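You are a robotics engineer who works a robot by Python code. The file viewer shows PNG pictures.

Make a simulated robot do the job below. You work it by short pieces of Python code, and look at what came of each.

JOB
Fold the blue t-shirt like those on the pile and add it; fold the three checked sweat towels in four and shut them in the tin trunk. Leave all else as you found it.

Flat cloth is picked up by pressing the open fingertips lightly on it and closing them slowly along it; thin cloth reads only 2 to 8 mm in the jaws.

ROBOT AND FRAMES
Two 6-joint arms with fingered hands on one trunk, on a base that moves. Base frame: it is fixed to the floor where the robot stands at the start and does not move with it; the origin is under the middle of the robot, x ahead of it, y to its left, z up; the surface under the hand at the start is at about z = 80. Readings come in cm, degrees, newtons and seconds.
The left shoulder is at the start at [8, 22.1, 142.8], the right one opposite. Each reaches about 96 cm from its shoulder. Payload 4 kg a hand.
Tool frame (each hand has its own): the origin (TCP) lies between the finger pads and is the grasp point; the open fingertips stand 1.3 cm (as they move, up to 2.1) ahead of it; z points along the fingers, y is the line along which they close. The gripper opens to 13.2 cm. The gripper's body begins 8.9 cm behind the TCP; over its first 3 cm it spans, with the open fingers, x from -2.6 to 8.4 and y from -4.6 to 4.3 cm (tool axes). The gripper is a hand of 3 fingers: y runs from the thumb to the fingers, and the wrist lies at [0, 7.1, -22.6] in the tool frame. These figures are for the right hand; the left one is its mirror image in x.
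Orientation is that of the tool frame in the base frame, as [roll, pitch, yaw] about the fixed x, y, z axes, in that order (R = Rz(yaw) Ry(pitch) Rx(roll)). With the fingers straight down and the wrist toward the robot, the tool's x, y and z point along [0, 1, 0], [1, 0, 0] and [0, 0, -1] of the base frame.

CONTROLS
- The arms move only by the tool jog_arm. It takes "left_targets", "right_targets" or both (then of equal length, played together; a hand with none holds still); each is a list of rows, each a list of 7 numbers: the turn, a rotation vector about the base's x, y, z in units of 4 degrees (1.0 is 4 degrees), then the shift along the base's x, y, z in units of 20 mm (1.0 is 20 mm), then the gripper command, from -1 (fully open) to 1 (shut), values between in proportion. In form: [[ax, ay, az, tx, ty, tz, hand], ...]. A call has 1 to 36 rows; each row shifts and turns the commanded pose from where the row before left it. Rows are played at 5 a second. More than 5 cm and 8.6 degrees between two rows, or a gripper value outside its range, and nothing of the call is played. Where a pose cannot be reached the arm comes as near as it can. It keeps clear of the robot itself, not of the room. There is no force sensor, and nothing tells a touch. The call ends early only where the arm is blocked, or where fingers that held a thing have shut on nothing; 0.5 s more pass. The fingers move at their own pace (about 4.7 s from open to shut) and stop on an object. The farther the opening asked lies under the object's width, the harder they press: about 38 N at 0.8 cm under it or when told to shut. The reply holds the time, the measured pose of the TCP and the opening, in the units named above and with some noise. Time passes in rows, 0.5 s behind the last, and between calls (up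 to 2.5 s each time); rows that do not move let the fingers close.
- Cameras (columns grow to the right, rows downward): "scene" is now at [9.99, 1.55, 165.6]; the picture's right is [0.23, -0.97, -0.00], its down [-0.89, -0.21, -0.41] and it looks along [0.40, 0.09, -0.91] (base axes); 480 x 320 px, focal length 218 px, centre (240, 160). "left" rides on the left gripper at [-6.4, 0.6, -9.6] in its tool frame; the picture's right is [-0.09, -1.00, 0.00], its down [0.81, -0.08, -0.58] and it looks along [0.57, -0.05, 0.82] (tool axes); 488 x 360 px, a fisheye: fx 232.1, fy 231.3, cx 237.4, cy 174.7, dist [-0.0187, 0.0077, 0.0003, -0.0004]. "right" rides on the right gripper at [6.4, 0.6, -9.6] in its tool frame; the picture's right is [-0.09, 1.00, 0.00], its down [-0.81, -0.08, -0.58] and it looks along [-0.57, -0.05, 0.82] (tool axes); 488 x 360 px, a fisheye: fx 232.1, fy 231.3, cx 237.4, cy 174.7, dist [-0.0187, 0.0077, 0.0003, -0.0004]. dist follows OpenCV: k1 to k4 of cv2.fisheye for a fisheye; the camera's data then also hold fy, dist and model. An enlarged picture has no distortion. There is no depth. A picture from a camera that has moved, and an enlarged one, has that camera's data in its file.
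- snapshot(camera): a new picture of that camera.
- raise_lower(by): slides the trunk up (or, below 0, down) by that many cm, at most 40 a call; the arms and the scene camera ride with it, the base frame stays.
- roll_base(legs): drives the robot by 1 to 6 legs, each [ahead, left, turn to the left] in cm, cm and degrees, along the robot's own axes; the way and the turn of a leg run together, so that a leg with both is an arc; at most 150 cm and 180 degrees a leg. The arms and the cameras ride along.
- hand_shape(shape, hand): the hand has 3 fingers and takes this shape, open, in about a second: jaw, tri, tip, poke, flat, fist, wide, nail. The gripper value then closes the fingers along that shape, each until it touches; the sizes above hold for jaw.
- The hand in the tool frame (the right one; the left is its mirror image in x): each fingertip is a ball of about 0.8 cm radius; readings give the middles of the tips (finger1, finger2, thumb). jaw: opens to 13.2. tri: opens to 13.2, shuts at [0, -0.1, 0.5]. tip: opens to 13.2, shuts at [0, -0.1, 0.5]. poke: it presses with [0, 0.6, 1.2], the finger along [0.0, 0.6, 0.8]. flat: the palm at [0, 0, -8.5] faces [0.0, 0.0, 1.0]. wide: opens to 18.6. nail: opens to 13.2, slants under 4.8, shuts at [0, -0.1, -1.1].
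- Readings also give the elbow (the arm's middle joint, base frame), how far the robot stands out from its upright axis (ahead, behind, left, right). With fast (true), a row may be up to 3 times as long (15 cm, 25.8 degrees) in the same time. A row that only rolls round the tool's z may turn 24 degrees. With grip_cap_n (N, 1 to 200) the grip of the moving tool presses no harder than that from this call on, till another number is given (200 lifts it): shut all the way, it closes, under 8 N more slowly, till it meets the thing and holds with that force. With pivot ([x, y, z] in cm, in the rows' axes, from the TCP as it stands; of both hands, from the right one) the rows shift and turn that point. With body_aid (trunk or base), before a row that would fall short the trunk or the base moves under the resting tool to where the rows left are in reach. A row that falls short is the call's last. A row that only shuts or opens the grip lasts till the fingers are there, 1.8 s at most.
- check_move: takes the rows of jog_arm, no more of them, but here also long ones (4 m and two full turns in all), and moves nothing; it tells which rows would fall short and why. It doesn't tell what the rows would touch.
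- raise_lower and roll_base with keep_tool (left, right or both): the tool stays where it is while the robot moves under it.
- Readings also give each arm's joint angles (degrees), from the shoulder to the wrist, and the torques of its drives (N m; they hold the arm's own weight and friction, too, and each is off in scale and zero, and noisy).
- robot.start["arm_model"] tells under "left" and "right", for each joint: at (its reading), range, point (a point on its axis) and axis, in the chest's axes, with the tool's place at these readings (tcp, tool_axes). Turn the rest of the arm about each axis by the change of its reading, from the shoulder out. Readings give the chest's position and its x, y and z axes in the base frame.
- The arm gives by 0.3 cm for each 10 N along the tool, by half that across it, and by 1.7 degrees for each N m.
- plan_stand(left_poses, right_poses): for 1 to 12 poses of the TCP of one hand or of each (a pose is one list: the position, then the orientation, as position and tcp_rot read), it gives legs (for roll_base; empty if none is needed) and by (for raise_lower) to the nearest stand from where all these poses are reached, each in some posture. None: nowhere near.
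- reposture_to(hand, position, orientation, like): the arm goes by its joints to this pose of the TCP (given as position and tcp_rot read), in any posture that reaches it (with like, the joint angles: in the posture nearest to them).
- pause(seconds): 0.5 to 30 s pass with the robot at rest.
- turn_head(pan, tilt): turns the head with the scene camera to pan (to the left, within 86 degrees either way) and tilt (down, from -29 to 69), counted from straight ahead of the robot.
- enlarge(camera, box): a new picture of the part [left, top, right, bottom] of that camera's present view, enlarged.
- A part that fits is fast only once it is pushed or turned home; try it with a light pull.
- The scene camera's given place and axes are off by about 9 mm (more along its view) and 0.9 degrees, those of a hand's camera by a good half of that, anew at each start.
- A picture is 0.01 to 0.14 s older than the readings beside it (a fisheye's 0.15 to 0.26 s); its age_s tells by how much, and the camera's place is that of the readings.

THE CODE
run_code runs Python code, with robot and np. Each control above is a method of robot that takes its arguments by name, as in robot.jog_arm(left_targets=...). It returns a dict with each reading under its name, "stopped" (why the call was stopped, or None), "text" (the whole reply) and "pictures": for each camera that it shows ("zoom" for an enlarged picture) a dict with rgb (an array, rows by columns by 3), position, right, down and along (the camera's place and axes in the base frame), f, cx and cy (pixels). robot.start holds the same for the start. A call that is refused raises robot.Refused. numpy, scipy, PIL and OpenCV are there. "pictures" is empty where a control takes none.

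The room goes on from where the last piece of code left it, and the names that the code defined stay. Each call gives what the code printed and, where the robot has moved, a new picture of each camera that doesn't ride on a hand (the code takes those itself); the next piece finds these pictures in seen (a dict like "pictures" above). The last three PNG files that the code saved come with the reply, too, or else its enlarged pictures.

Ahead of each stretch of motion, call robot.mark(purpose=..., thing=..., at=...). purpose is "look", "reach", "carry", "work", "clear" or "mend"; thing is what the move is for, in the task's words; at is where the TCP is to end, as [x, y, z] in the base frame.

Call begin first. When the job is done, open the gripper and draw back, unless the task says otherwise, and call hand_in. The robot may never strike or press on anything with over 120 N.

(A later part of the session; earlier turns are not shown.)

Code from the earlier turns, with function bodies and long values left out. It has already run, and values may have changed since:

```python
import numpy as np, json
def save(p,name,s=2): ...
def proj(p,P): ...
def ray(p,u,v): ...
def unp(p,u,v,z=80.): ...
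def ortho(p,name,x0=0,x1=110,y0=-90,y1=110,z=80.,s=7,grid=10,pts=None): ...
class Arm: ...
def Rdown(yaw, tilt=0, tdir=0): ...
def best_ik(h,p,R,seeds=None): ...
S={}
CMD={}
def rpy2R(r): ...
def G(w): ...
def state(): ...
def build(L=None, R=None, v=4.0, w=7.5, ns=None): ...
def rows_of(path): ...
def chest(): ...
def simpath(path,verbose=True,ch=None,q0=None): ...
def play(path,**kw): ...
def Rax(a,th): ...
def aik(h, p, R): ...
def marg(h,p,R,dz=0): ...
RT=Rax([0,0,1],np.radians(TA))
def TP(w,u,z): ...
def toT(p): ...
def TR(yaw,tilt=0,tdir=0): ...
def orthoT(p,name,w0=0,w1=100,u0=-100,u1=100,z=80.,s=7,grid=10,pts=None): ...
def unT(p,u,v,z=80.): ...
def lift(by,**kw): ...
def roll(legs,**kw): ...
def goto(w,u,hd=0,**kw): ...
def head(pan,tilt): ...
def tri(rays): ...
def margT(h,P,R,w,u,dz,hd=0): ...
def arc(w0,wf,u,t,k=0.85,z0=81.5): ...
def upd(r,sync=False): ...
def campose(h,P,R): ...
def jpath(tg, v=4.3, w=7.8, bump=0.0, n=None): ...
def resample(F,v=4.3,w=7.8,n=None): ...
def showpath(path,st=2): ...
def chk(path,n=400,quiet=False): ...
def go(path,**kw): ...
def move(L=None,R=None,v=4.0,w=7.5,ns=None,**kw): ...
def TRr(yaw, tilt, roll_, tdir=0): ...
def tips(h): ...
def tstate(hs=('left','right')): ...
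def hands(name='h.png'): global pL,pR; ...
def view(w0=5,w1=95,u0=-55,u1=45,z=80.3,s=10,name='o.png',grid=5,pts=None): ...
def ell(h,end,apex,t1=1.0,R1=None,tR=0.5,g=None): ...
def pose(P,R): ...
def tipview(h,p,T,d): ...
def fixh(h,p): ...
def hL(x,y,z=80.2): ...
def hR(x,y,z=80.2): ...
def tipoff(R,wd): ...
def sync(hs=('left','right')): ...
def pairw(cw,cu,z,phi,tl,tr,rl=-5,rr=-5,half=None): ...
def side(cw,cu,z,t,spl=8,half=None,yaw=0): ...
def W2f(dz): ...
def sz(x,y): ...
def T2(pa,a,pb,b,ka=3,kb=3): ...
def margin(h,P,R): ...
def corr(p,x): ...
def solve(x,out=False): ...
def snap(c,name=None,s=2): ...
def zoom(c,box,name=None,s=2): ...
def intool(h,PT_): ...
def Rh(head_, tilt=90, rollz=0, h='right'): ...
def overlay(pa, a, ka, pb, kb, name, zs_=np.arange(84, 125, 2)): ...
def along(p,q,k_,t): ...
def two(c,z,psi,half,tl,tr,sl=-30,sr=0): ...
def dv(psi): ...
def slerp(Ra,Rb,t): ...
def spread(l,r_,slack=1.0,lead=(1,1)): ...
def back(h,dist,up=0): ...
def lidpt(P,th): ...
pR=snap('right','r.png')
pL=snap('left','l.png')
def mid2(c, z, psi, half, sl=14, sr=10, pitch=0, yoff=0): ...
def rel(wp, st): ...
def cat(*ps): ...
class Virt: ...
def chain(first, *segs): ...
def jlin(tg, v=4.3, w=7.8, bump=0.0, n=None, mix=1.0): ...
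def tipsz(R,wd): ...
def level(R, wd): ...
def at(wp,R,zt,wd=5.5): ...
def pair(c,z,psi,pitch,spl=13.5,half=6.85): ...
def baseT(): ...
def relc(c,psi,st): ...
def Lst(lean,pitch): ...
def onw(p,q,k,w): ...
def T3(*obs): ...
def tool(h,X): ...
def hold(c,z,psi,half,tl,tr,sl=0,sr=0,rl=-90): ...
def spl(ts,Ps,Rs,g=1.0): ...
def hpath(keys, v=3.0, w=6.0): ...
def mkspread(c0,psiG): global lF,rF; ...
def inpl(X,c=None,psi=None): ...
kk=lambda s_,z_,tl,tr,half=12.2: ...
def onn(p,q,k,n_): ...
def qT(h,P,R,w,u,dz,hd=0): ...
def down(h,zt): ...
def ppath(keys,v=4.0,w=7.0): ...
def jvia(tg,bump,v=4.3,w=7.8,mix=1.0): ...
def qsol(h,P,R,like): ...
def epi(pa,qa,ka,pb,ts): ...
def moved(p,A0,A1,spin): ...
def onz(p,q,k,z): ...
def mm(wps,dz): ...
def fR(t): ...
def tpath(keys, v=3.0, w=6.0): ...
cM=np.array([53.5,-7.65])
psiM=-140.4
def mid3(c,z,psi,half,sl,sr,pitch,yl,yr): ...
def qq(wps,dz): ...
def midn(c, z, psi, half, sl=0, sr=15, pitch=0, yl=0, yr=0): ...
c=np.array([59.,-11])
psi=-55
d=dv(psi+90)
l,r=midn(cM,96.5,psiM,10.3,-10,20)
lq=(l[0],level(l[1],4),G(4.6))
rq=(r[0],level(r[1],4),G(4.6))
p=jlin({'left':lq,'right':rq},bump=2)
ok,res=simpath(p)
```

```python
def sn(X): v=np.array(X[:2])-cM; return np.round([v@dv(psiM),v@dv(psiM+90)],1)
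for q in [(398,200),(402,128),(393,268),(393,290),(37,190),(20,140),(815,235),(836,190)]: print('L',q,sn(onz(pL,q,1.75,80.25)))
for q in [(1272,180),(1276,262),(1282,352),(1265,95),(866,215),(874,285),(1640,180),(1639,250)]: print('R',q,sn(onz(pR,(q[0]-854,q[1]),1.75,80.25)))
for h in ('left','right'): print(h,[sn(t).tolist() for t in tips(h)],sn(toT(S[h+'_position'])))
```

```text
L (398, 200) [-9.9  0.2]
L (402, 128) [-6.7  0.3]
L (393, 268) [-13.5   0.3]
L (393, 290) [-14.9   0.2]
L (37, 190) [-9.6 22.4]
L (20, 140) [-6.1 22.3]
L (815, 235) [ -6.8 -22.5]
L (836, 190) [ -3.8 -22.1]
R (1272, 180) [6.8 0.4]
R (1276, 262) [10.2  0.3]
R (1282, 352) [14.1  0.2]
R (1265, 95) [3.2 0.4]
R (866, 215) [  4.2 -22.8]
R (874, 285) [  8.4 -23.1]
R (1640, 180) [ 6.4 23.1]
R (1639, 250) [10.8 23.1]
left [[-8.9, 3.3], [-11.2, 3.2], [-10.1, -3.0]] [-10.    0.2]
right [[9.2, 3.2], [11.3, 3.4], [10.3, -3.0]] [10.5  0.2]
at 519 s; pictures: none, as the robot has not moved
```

```python
move(L=[(down('left',79.8),None,None)],R=[(down('right',79.8),None,None)],v=1.4)
tstate()
move(L=[(None,None,1.0),None],R=[(None,None,1.0),None],ns=[10,2]); tstate(); hands()
```

```text
left T [61.32 -1.38 81.6 ] cmd-meas [-0.01 -0.02 -0.37] w 4.56 tipz [80.19 80.69 80.2 ] tq [-0.68, 18.6, -0.17, 4.22, 0.58, 0.47, 0.06]
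right T [ 45.58 -14.37  81.76] cmd-meas [-0.   -0.12 -0.4 ] w 4.45 tipz [80.98 80.24 80.34] tq [0.86, 9.2, -0.7, 4.83, -0.43, -0.25, -0.04]
STOPPED stopped in row 1 (right hand): the held thing left the tool; the commanded pose is now the measured one [] time_s: 521.5
left_position: [59.75, 14.64, 81.63]
left_tcp_rot: [177.1, -10.0, 55.0]
left_gripper_width: 4.67
left_shape: jaw
left_fingertips: [[-1.14, 3.76, 0.55], [1.15, 2.78, 0.42], [0.01, -3.21, 0.38]]
left_joint angles: [-13.5, 27.3, 0.0, 50.3, -29.1, -102.5, -34.1]
left_joint torques: [-0.09, 19.69, -0.17, 5.08, -0.25, -0.35, -0.03]
left_elbow: [29.6, 6.7, 115.3]
right_position: [47.99, -1.98, 81.8]
right_tcp_rot: [175.0, -20.4, 56.4]
right_gripper_width: 4.26
right_shape: jaw
right_fingertips: [[1.21, 2.79, 0.52], [-1.23, 3.34, 0.6], [-0.02, -2.98, 0.39]]
right_joint angles: [-27.7, -1
left T [61.5  -1.54 81.63] cmd-meas [0. 0. 0.] w 4.67 tipz [80.28 80.76 80.3 ] tq [-0.09, 19.69, -0.17, 5.08, -0.25, -0.35, -0.03]
right T [ 45.79 -14.49  81.8 ] cmd-meas [0. 0. 0.] w 4.26 tipz [81.16 80.28 80.39] tq [-0.73, 10.24, -0.67, 7.46, 0.68, -0.25, -0.2]
at 522 s; pictures: scene, h.png
```

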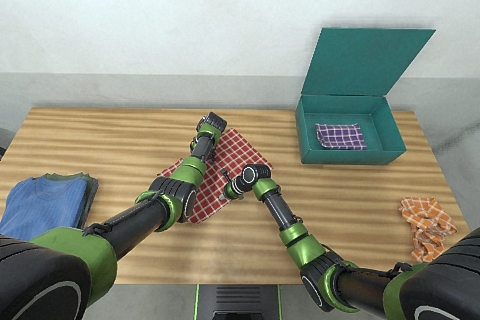

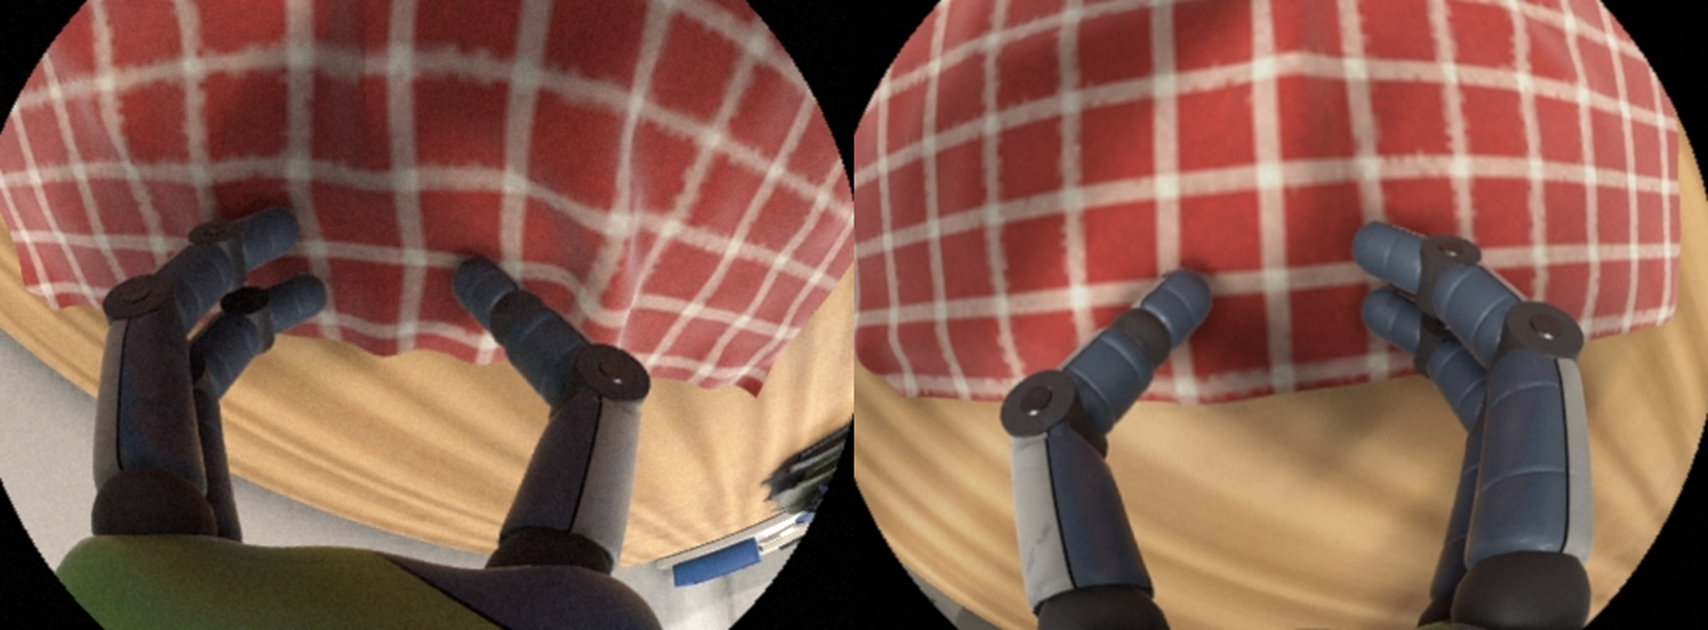

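```python
print(CMD['left'][2],CMD['right'][2])
CMD['left'][2]=G(4.4); CMD['right'][2]=G(4.2)
ok=move(L=[(down('left',80.0),None,G(4.0)),(None,None,1.0),None],R=[(down('right',80.0),None,G(3.9)),(None,None,1.0),None],ns=[1,9,2]); tstate(); hands()
```

```text
1.0 1.0
STOPPED stopped in row 2 (right hand): the held thing left the tool; the commanded pose is now the measured one [] time_s: 523.2
left_position: [59.76, 14.68, 81.56]
left_tcp_rot: [176.9, -10.0, 55.0]
left_gripper_width: 3.57
left_shape: jaw
left_fingertips: [[-1.19, 2.74, 0.49], [1.23, 2.67, 0.46], [-0.03, -2.42, 0.37]]
left_joint angles: [-13.4, 27.5, 0.0, 49.9, -29.1, -102.2, -33.9]
left_joint torques: [0.03, 17.37, -0.18, 4.18, 0.09, -0.03, -0.05]
left_elbow: [29.6, 6.7, 115.4]
right_position: [47.92, -1.94, 81.72]
right_tcp_rot: [174.8, -20.4, 56.4]
right_gripper_width: 3.61
right_shape: jaw
right_fingertips: [[1.24, 2.51, 0.58], [-1.17, 2.76, 0.59], [-0.06, -2.61, 0.35]]
right_joint angles: [-27.9, -
left T [61.52 -1.5  81.56] cmd-meas [0. 0. 0.] w 3.57 tipz [80.22 80.66 80.26] tq [0.03, 17.37, -0.18, 4.18, 0.09, -0.03, -0.05]
right T [ 45.73 -14.44  81.72] cmd-meas [0. 0. 0.] w 3.61 tipz [81.02 80.2  80.35] tq [-0.07, 11.61, -0.15, 7.49, 0.23, -0.16, -0.13]
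at 523 s; pictures: scene, h.png
```

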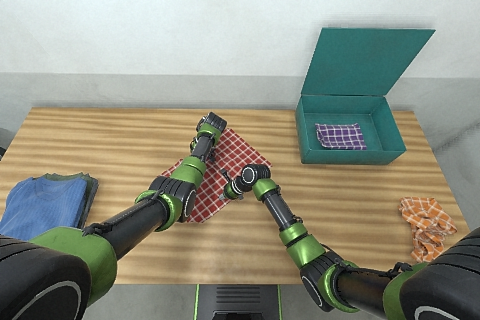

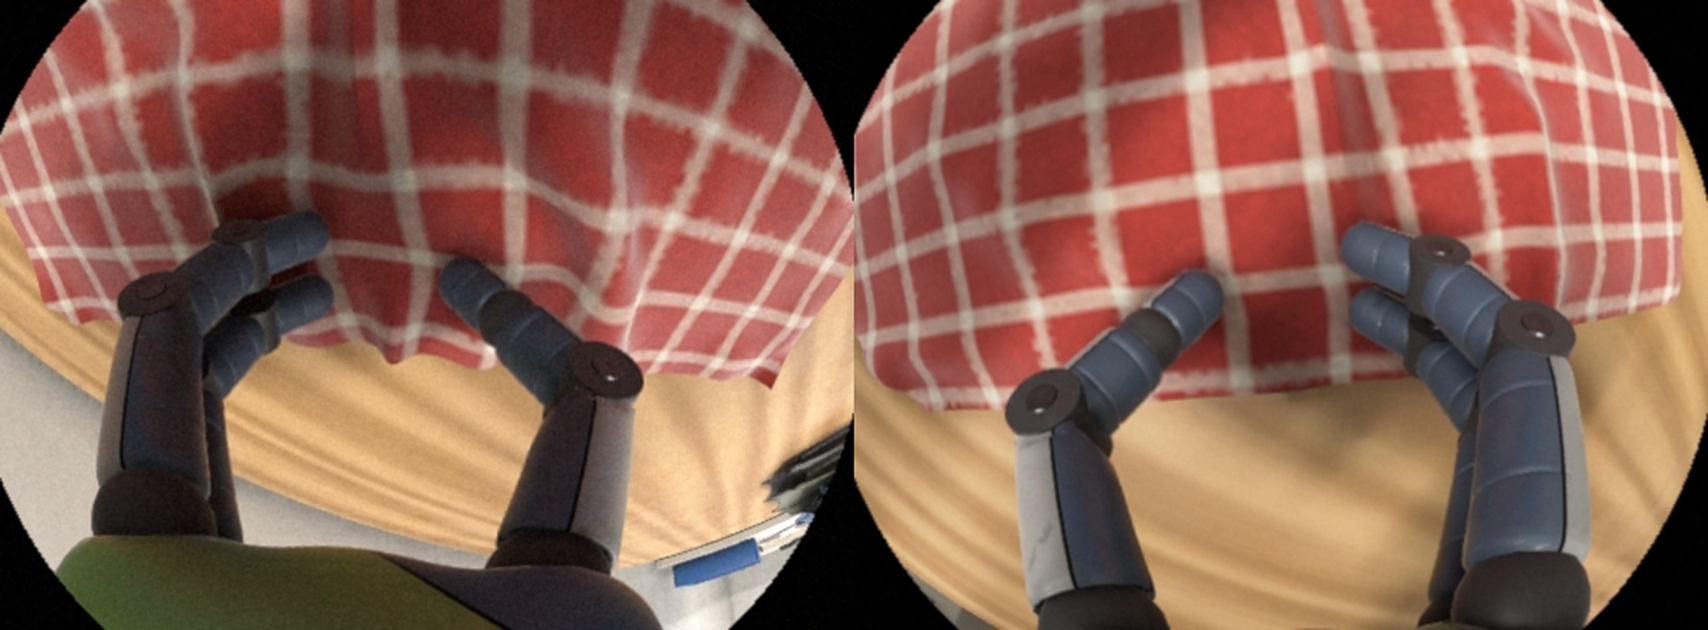

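```python
zl=zoom('left',[140,70,330,260],'zl.png',2); zr=zoom('right',[160,70,350,260],'zr.png',2)
for q in [(405,250),(402,172),(400,330)]: print('L',q,sn(onz(pL,q,1.75,80.4)))
for q in [(1327,280),(1318,165),(1338,372)]: print('R',q,sn(onz(pR,(q[0]-854,q[1]),1.75,80.25)))
for h in ('left','right'): print(h,[sn(t).tolist() for t in tips(h)],sn(toT(S[h+'_position'])))
print(S['text'] if 'text' in S else S.keys())
```

```text
L (405, 250) [-9.7 -0.1]
L (402, 172) [-6.9  0.1]
L (400, 330) [-13.7  -0.2]
R (1327, 280) [10.2  1.8]
R (1318, 165) [6.4 1.8]
R (1338, 372) [13.6  2. ]
left [[-9.0, 3.1], [-11.4, 3.1], [-10.1, -2.0]] [-10.1   0.4]
right [[9.0, 2.8], [11.2, 3.1], [10.2, -2.3]] [10.3  0.3]
dict_keys(['stopped', 'time_s', 'left_position', 'left_tcp_rot', 'left_gripper_width', 'left_shape', 'left_fingertips', 'left_joint angles', 'left_joint torques', 'left_elbow', 'right_position', 'right_tcp_rot', 'right_gripper_width', 'right_shape', 'right_fingertips', 'right_joint angles', 'right_joint torques', 'right_elbow', 'trunk travel left (down, up)', 'robot x, y, heading', 'stands out', 'chest position', 'chest axes', 'head pan, tilt', 'arm_model', 'right hand out of reach, approached as far as the arm can', "left joints allow a turn about the tool's z of", "right joints allow a turn about the tool's z of", 'stopped in row 1 (right hand)', 'stopped in row 2 (right hand)'])
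at 523 s; pictures: zl.png, zr.png
```

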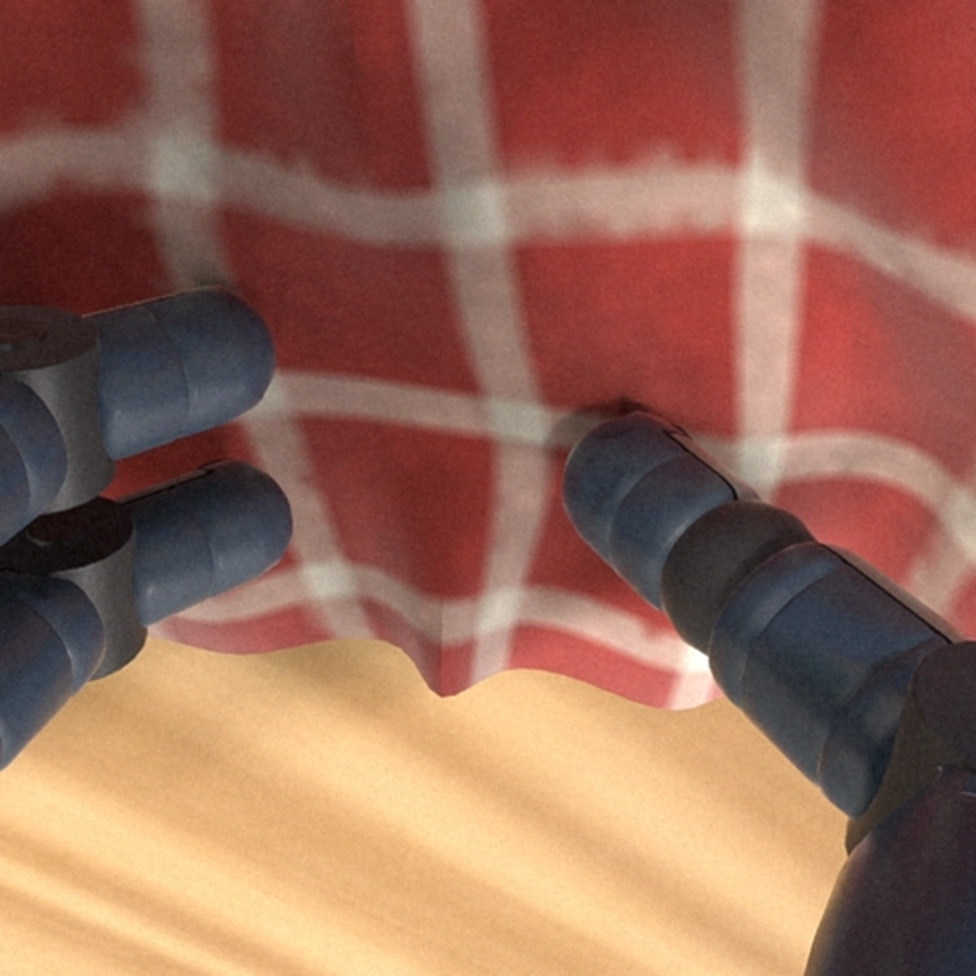

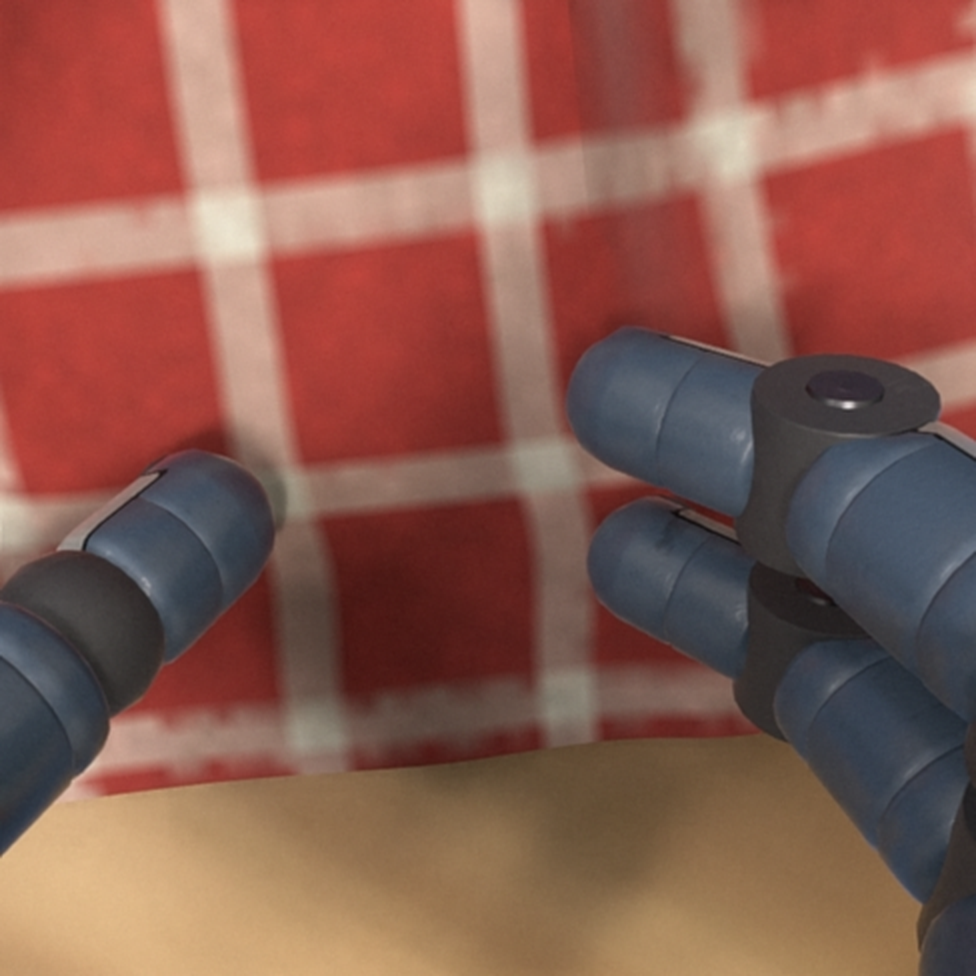

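```python
robot.mark(purpose='mend',thing='red checked towel: pinch its middle line anew',at=TP(*(cM+10.6*dv(psiM)+1.8*dv(psiM+90)),81.3).round(1).tolist())
l,r=midn(cM,83,psiM,10.8,-7,8)
n_=TP(*dv(psiM+90),0)
lq=(l[0]-0.15*n_,level(l[1],4.2),G(5.6)); rq=(r[0]+1.7*n_,level(r[1],4.2),G(5.6))
CMD['left'][2]=G(3.6); CMD['right'][2]=G(3.6)
p=build(L=[(CMD['left'][0]+[0,0,1.3],None,None),lq],R=[(CMD['right'][0]+[0,0,1.3],None,None),rq],ns=[1,4]); ok,_=simpath(p)
if ok: go(p)
tstate(); hands()
```

```text
left rows 5 maxerr 0.02 bad [] qmin [ -13.   27.    0.   48.  -29. -104.  -37.] qmax [ -12.   30.    0.   52.  -28. -104.  -35.] end [ -12.   30.    0.   48.  -28. -104.  -37.] step 1
right rows 5 maxerr 0.00 bad [] qmin [-28.  -1.   0.  83.  38. -91.  67.] qmax [-26.   6.   0.  90.  39. -80.  74.] end [-26.   6.   0.  83.  38. -91.  74.] step 3
left T [61.65 -0.51 82.62] cmd-meas [ 0.07 -0.14  0.38] w 5.59 tipz [81.35 81.57 81.37] tq [0.39, 24.95, -0.4, 6.66, -0.19, -0.41, -0.01]
right T [ 46.28 -15.83  82.85] cmd-meas [-0.02 -0.02  0.15] w 5.43 tipz [81.91 81.56 81.48] tq [-1.04, 16.28, -0.19, 8.61, 0.48, -0.09, -0.25]
at 525 s; pictures: scene, h.png
```

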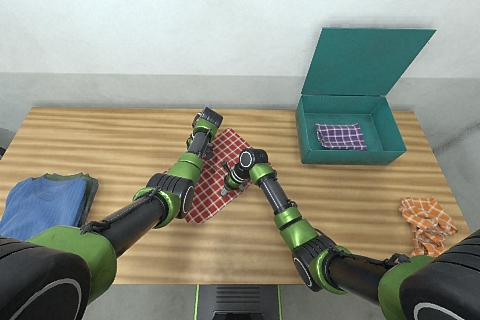

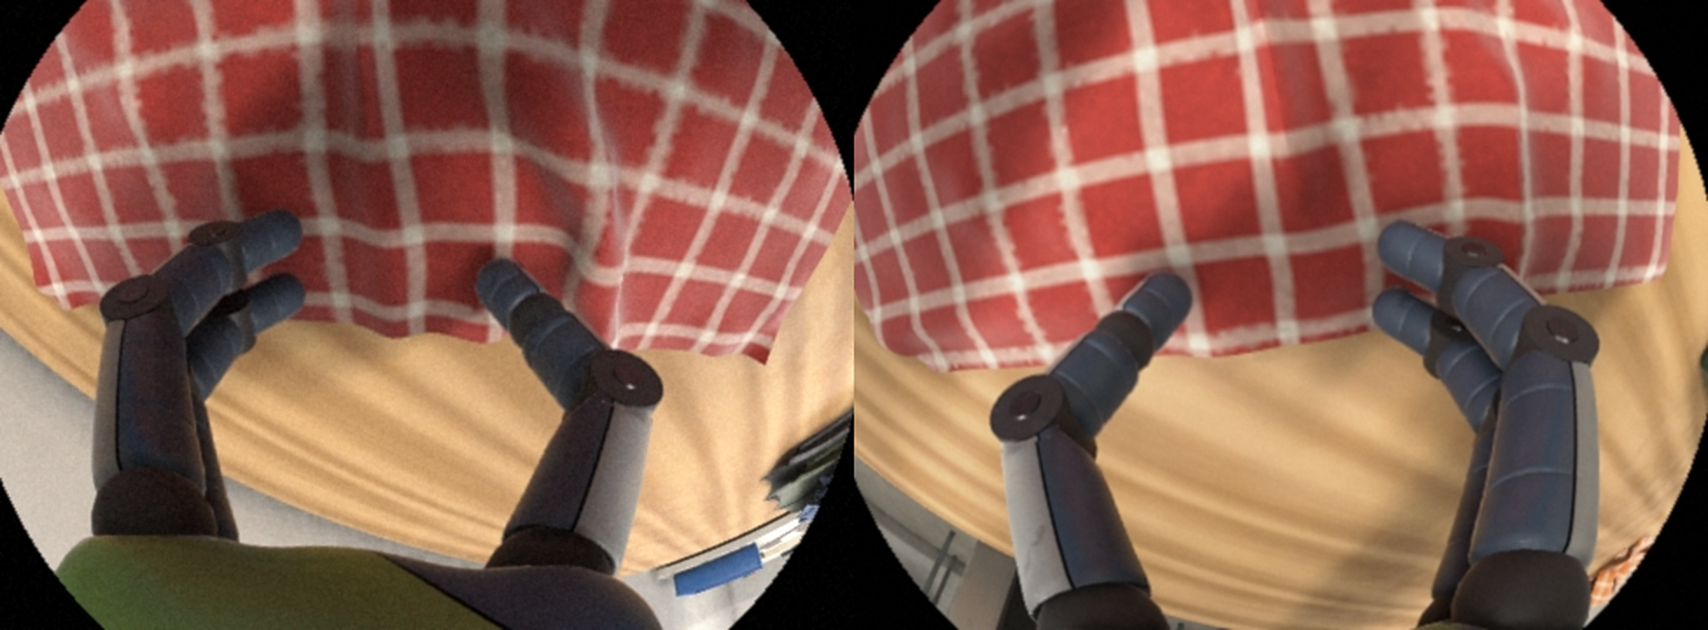

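```python
for q in [(410,237),(400,148),(416,310),(322,228),(505,235)]: print('L',q,sn(onz(pL,q,1.75,80.35)))
for q in [(1278,242),(1262,145),(1290,332),(1182,262),(1372,228)]: print('R',q,sn(onz(pR,(q[0]-854,q[1]),1.75,80.25)))
for h in ('left','right'): print(h,[sn(t).tolist() for t in tips(h)],sn(toT(S[h+'_position'])))
```

```text
L (410, 237) [-10.6  -1. ]
L (400, 148) [-7.3 -0.4]
L (416, 310) [-14.1  -1.5]
L (322, 228) [-10.5   2.2]
L (505, 235) [-10.1  -4.3]
R (1278, 242) [9.9 1.6]
R (1262, 145) [6.5 1.4]
R (1290, 332) [13.6  1.8]
R (1182, 262) [10.3 -1.8]
R (1372, 228) [9.7 5. ]
left [[-9.7, 3.3], [-12.0, 3.3], [-10.9, -4.0]] [-10.8  -0.3]
right [[9.5, 5.3], [11.9, 5.3], [10.7, -1.9]] [10.8  1.7]
at 525 s; pictures: none, as the robot has not moved
```

```python
Qz=Rax([0,0,1],np.radians(6))
CMD['left'][0]=CMD['left'][0]; 
dl=np.array(S['left_position'])-[0,0,tips('left')[:,2].min()-0.8-79.9]-0.55*n_
dr=np.array(S['right_position'])-[0,0,tips('right')[:,2].min()-0.8-79.9]
robot.mark(purpose='reach',thing='red checked towel, its middle line',at=dr.round(1).tolist())
move(L=[(dl+[0,0,1.2],Qz@CMD['left'][1],None),(dl,None,None)],R=[(dr+[0,0,1.2],Qz@CMD['right'][1],None),(dr,None,None)],ns=[1,2])
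tstate()
ok=move(L=[(None,None,1.0),None],R=[(None,None,1.0),None],ns=[11,2]); tstate(); hands()
```

```text
left T [61.3  -0.   81.49] cmd-meas [-0.   -0.09 -0.32] w 5.66 tipz [80.23 80.41 80.21] tq [-0.19, 15.6, 0.07, 1.81, 1.01, 0.83, -0.12]
right T [ 46.31 -15.75  81.56] cmd-meas [-0.03 -0.07 -0.29] w 5.51 tipz [80.59 80.23 80.34] tq [-0.04, 11.72, -0.18, 4.13, -0.26, -0.12, -0.12]
STOPPED stopped in row 5 (right hand): the held thing left the tool; the commanded pose is now the measured one [] time_s: 530.6
left_position: [59.46, 16.02, 81.65]
left_tcp_rot: [178.2, -6.8, 61.1]
left_gripper_width: 3.46
left_shape: jaw
left_fingertips: [[-1.18, 2.89, 0.63], [1.17, 2.4, 0.53], [-0.01, -2.86, 0.44]]
left_joint angles: [-10.9, 31.2, 0.0, 44.0, -25.8, -104.2, -31.4]
left_joint torques: [0.32, 18.88, -0.82, 3.91, -0.1, -0.09, -0.07]
left_elbow: [31.6, 7.8, 116.8]
right_position: [48.96, -3.02, 81.64]
right_tcp_rot: [177.6, -8.1, 61.1]
right_gripper_width: 3.15
right_shape: jaw
right_fingertips: [[1.18, 2.45, 0.51], [-1.15, 2.74, 0.57], [0.04, -2.5, 0.44]]
right_joint angles: [-25.6, 6.7, 0
left T [61.58 -0.13 81.65] cmd-meas [0. 0. 0.] w 3.46 tipz [80.18 80.54 80.32] tq [0.32, 18.88, -0.82, 3.91, -0.1, -0.09, -0.07]
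right T [ 46.46 -15.75  81.64] cmd-meas [0. 0. 0.] w 3.15 tipz [80.6  80.23 80.31] tq [-0.95, 13.07, -0.36, 6.49, 0.22, -0.07, -0.26]
at 531 s; pictures: scene, h.png
```

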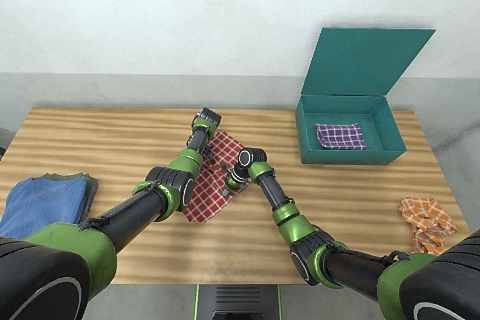

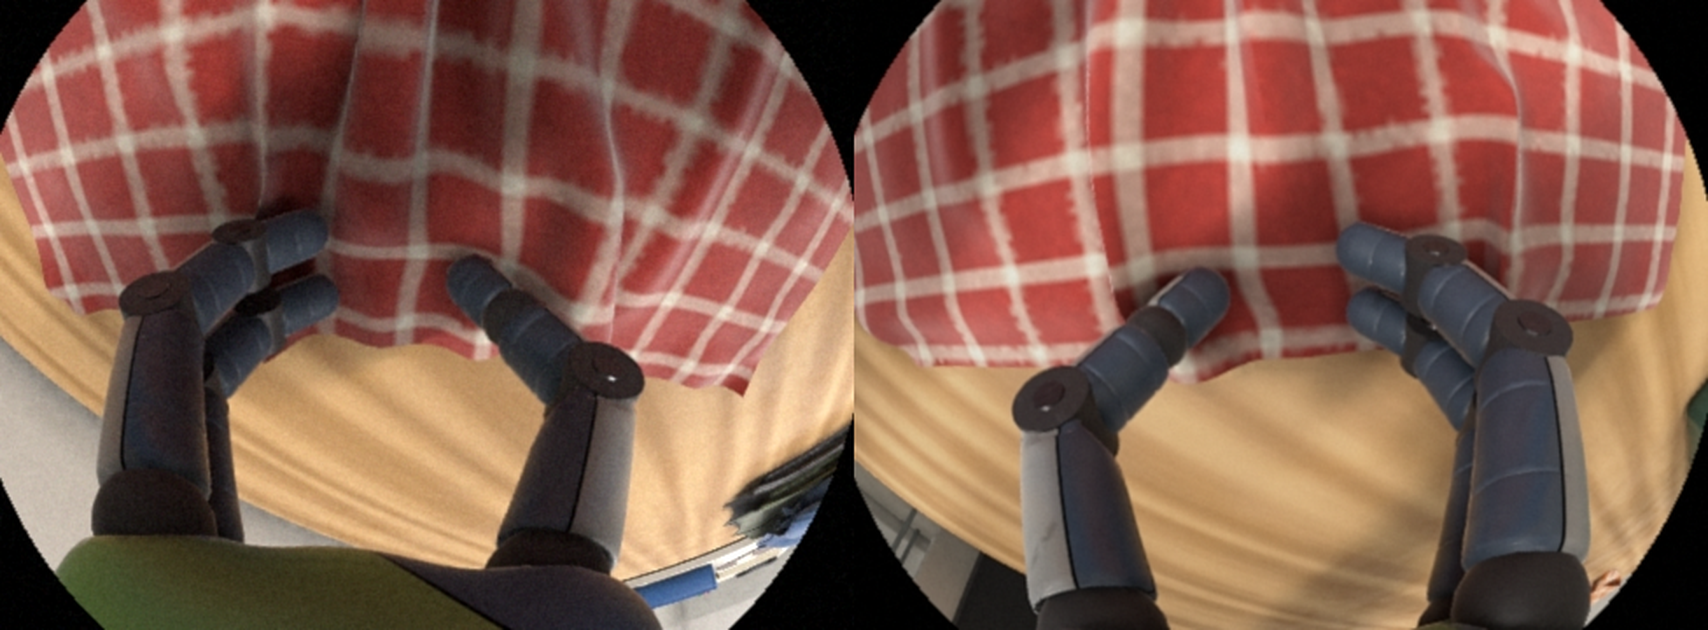

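```python
zl=zoom('left',[120,30,360,270],'zl.png',2); zr=zoom('right',[120,30,360,270],'zr.png',2); zs=zoom('scene',[150,110,290,230],'zs.png',2)
```

```text
at 531 s; pictures: zl.png, zr.png, zs.png
```

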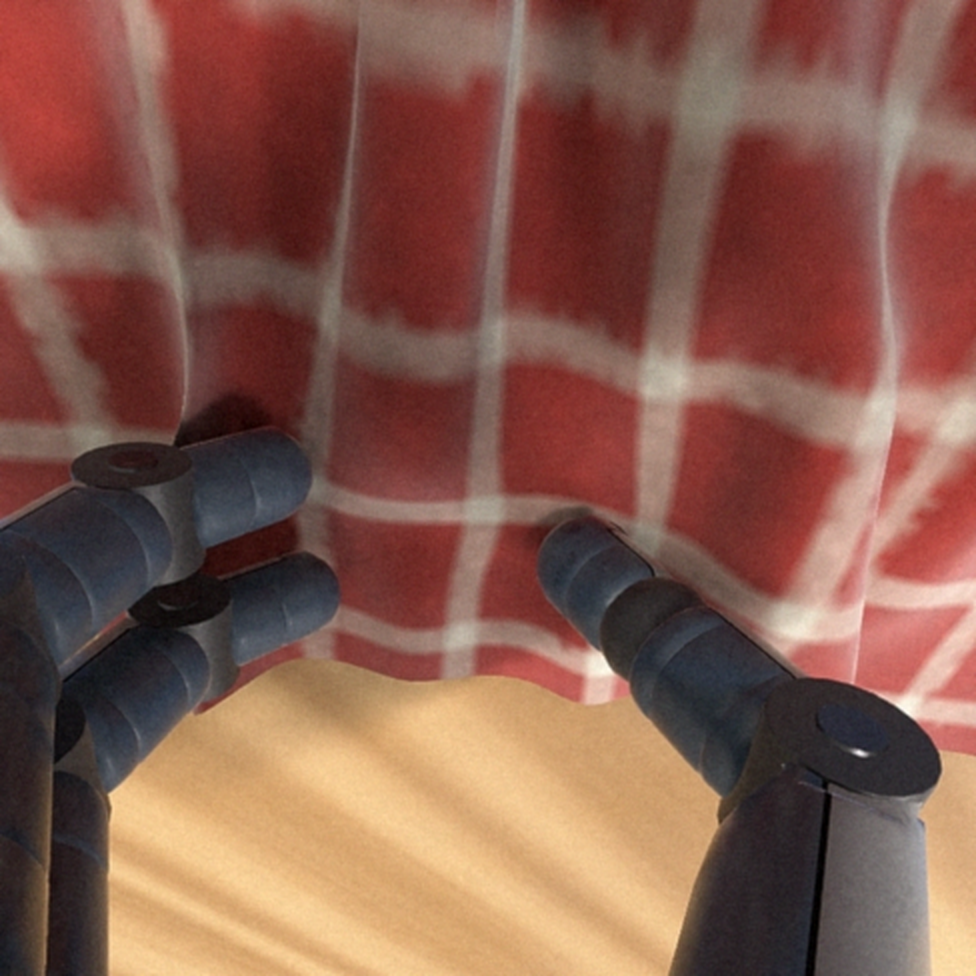

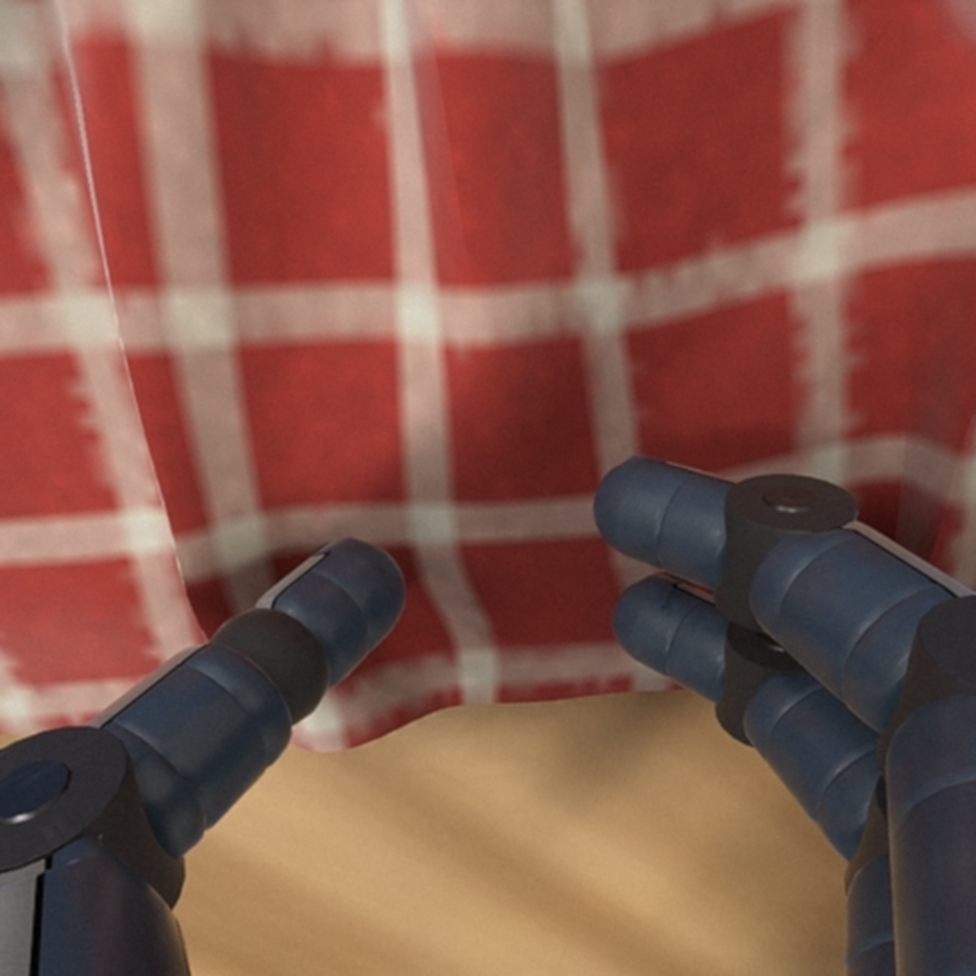

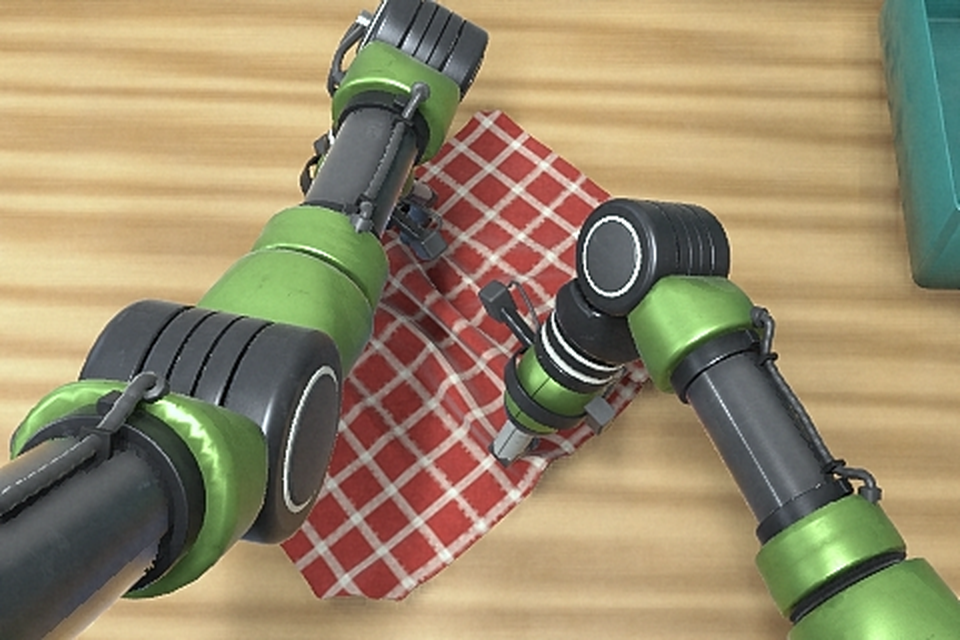

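```python
CMD['left'][2]=G(3.4); CMD['right'][2]=G(3.1)
yl=CMD['left'][1][:,1]*[1,1,0]; yr=CMD['right'][1][:,1]*[1,1,0]
Rl=level(CMD['left'][1],4.5); Rr=level(CMD['right'][1],4.5)
robot.mark(purpose='mend',thing='red checked towel: pinch its middle line anew',at=(CMD['right'][0]-1.25*yr).round(1).tolist())
Pl=CMD['left'][0]-1.05*yl; Pr=CMD['right'][0]-1.25*yr
move(L=[(CMD['left'][0]+[0,0,1.8],None,None),(Pl+[0,0,1.8],Rl,G(5.7)),(Pl+[0,0,0.15],None,None)],R=[(CMD['right'][0]+[0,0,2.0],None,None),(Pr+[0,0,2.0],Rr,G(5.7)),(Pr+[0,0,0.15],None,None)],ns=[1,5,2])
tstate(); hands()
```

```text
left T [60.75  0.7  81.62] cmd-meas [ 0.08 -0.09  0.18] w 5.66 tipz [80.3  80.6  80.22] tq [-0.05, 23.53, -0.56, 5.89, -0.19, -0.02, 0.02]
right T [ 45.48 -14.88  81.61] cmd-meas [ 0.08 -0.    0.18] w 5.66 tipz [80.67 80.24 80.28] tq [-0.5, 15.97, 0.44, 7.07, 0.26, 0.0, -0.29]
at 533 s; pictures: scene, h.png
```

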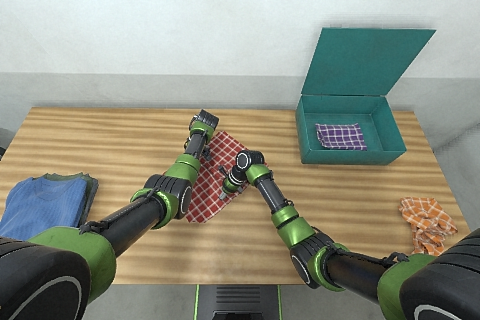

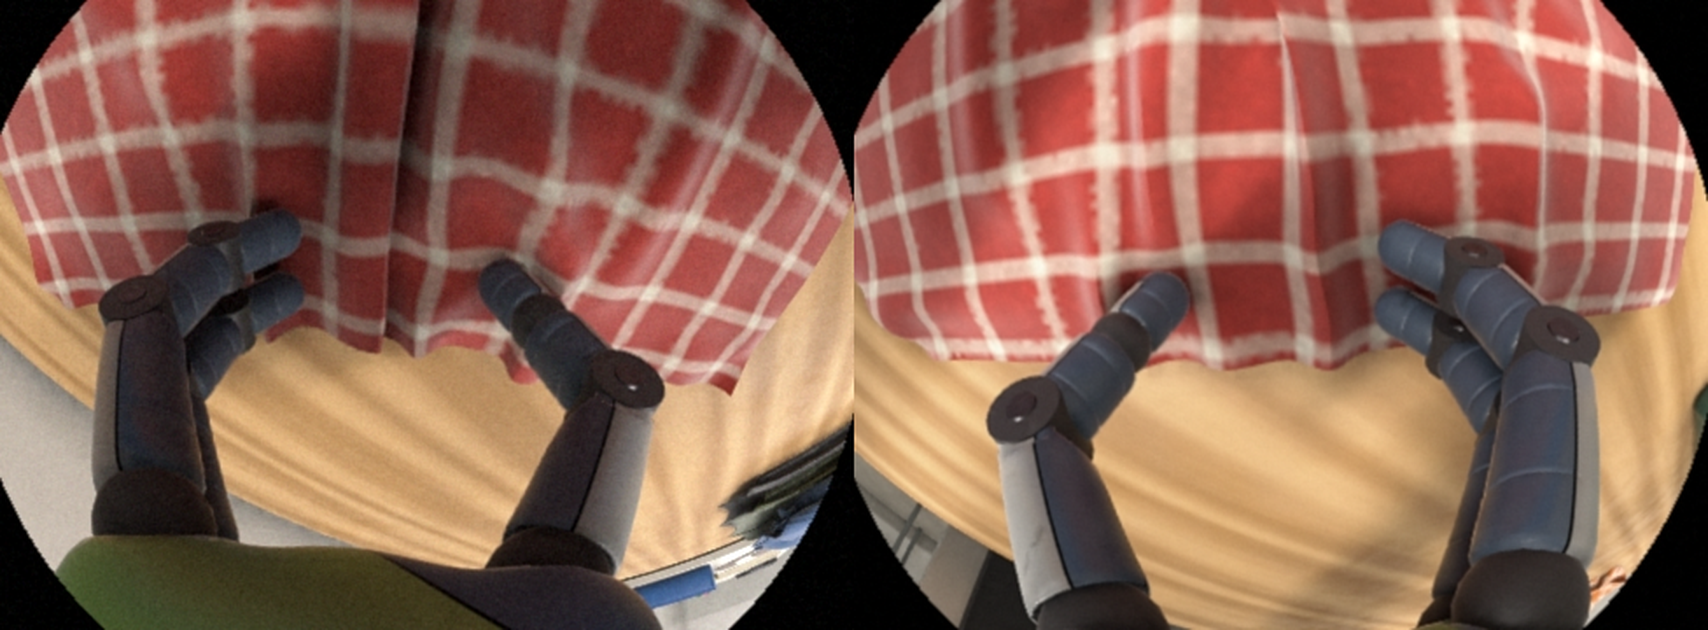

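```python
robot.mark(purpose='reach',thing='red checked towel, ridge along its middle',at=(CMD['right'][0]-[0,0,.3]).round(1).tolist())
ok=move(L=[(CMD['left'][0]-[0,0,.35],None,None),(None,None,1.0),None,None],R=[(CMD['right'][0]-[0,0,.35],None,None),(None,None,1.0),None,None],ns=[1,1,2,2]); tstate(); hands()
```

```text
left T [60.89  0.58 81.53] cmd-meas [-0.06  0.02 -0.08] w 0.15 tipz [80.22 80.44 80.35] tq [0.75, 17.54, -0.35, 4.02, -0.2, -0.32, -0.06]
right T [ 45.44 -14.85  81.31] cmd-meas [ 0.13 -0.02  0.13] w 0.91 tipz [80.64 80.26 80.67] tq [-0.54, 14.5, -0.19, 6.64, 0.23, -0.28, -0.16]
at 537 s; pictures: scene, h.png
```

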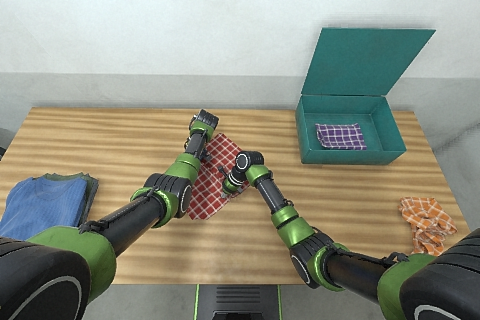

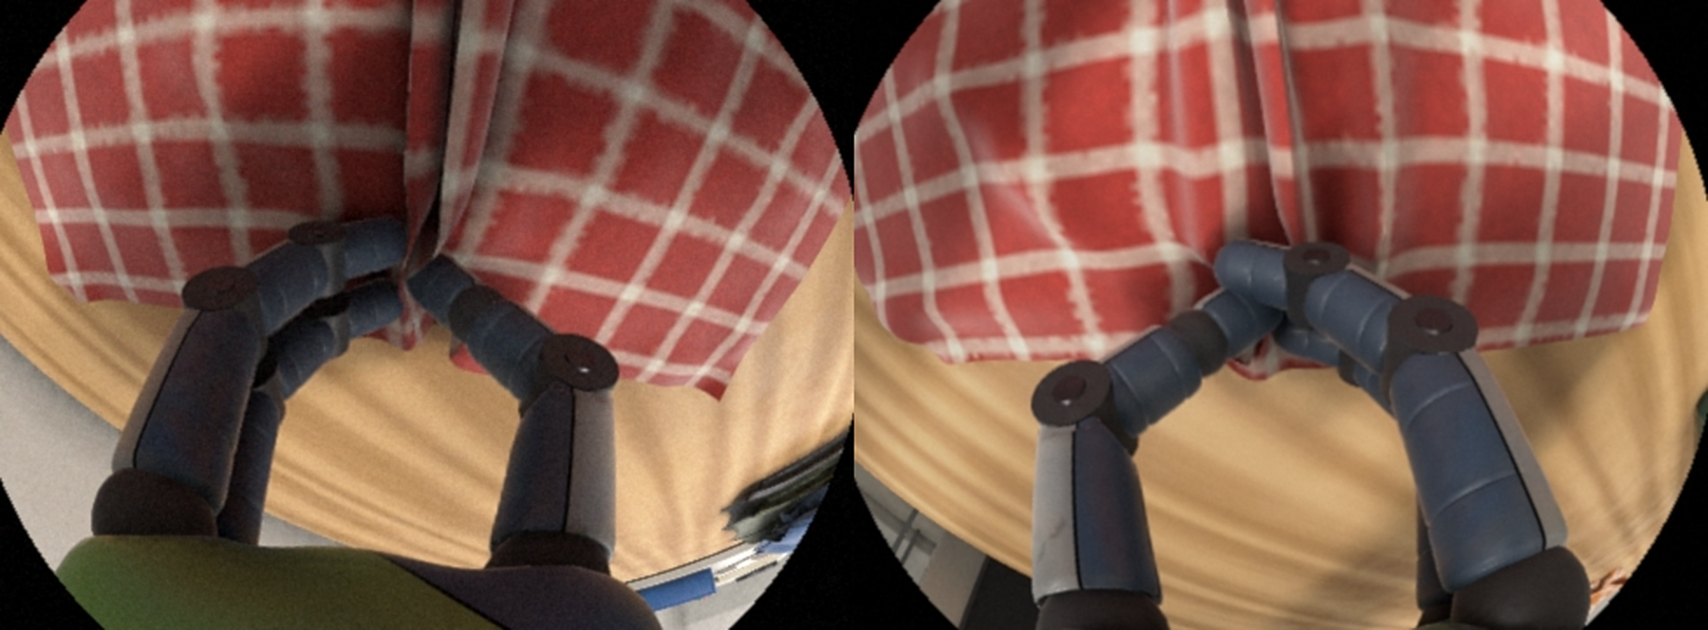

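```python
zl=zoom('left',[170,80,300,220],'zl.png',2); zr=zoom('right',[175,90,305,230],'zr.png',2); print(S['left_fingertips'],S['right_fingertips'])
```

```text
[[-1.19, 0.29, 0.39], [1.17, 0.19, 0.44], [-0.08, -1.48, 0.3]] [[1.16, -0.94, -0.01], [-1.24, 0.28, 0.09], [-0.07, -0.96, -0.21]]
at 537 s; pictures: zl.png, zr.png
```

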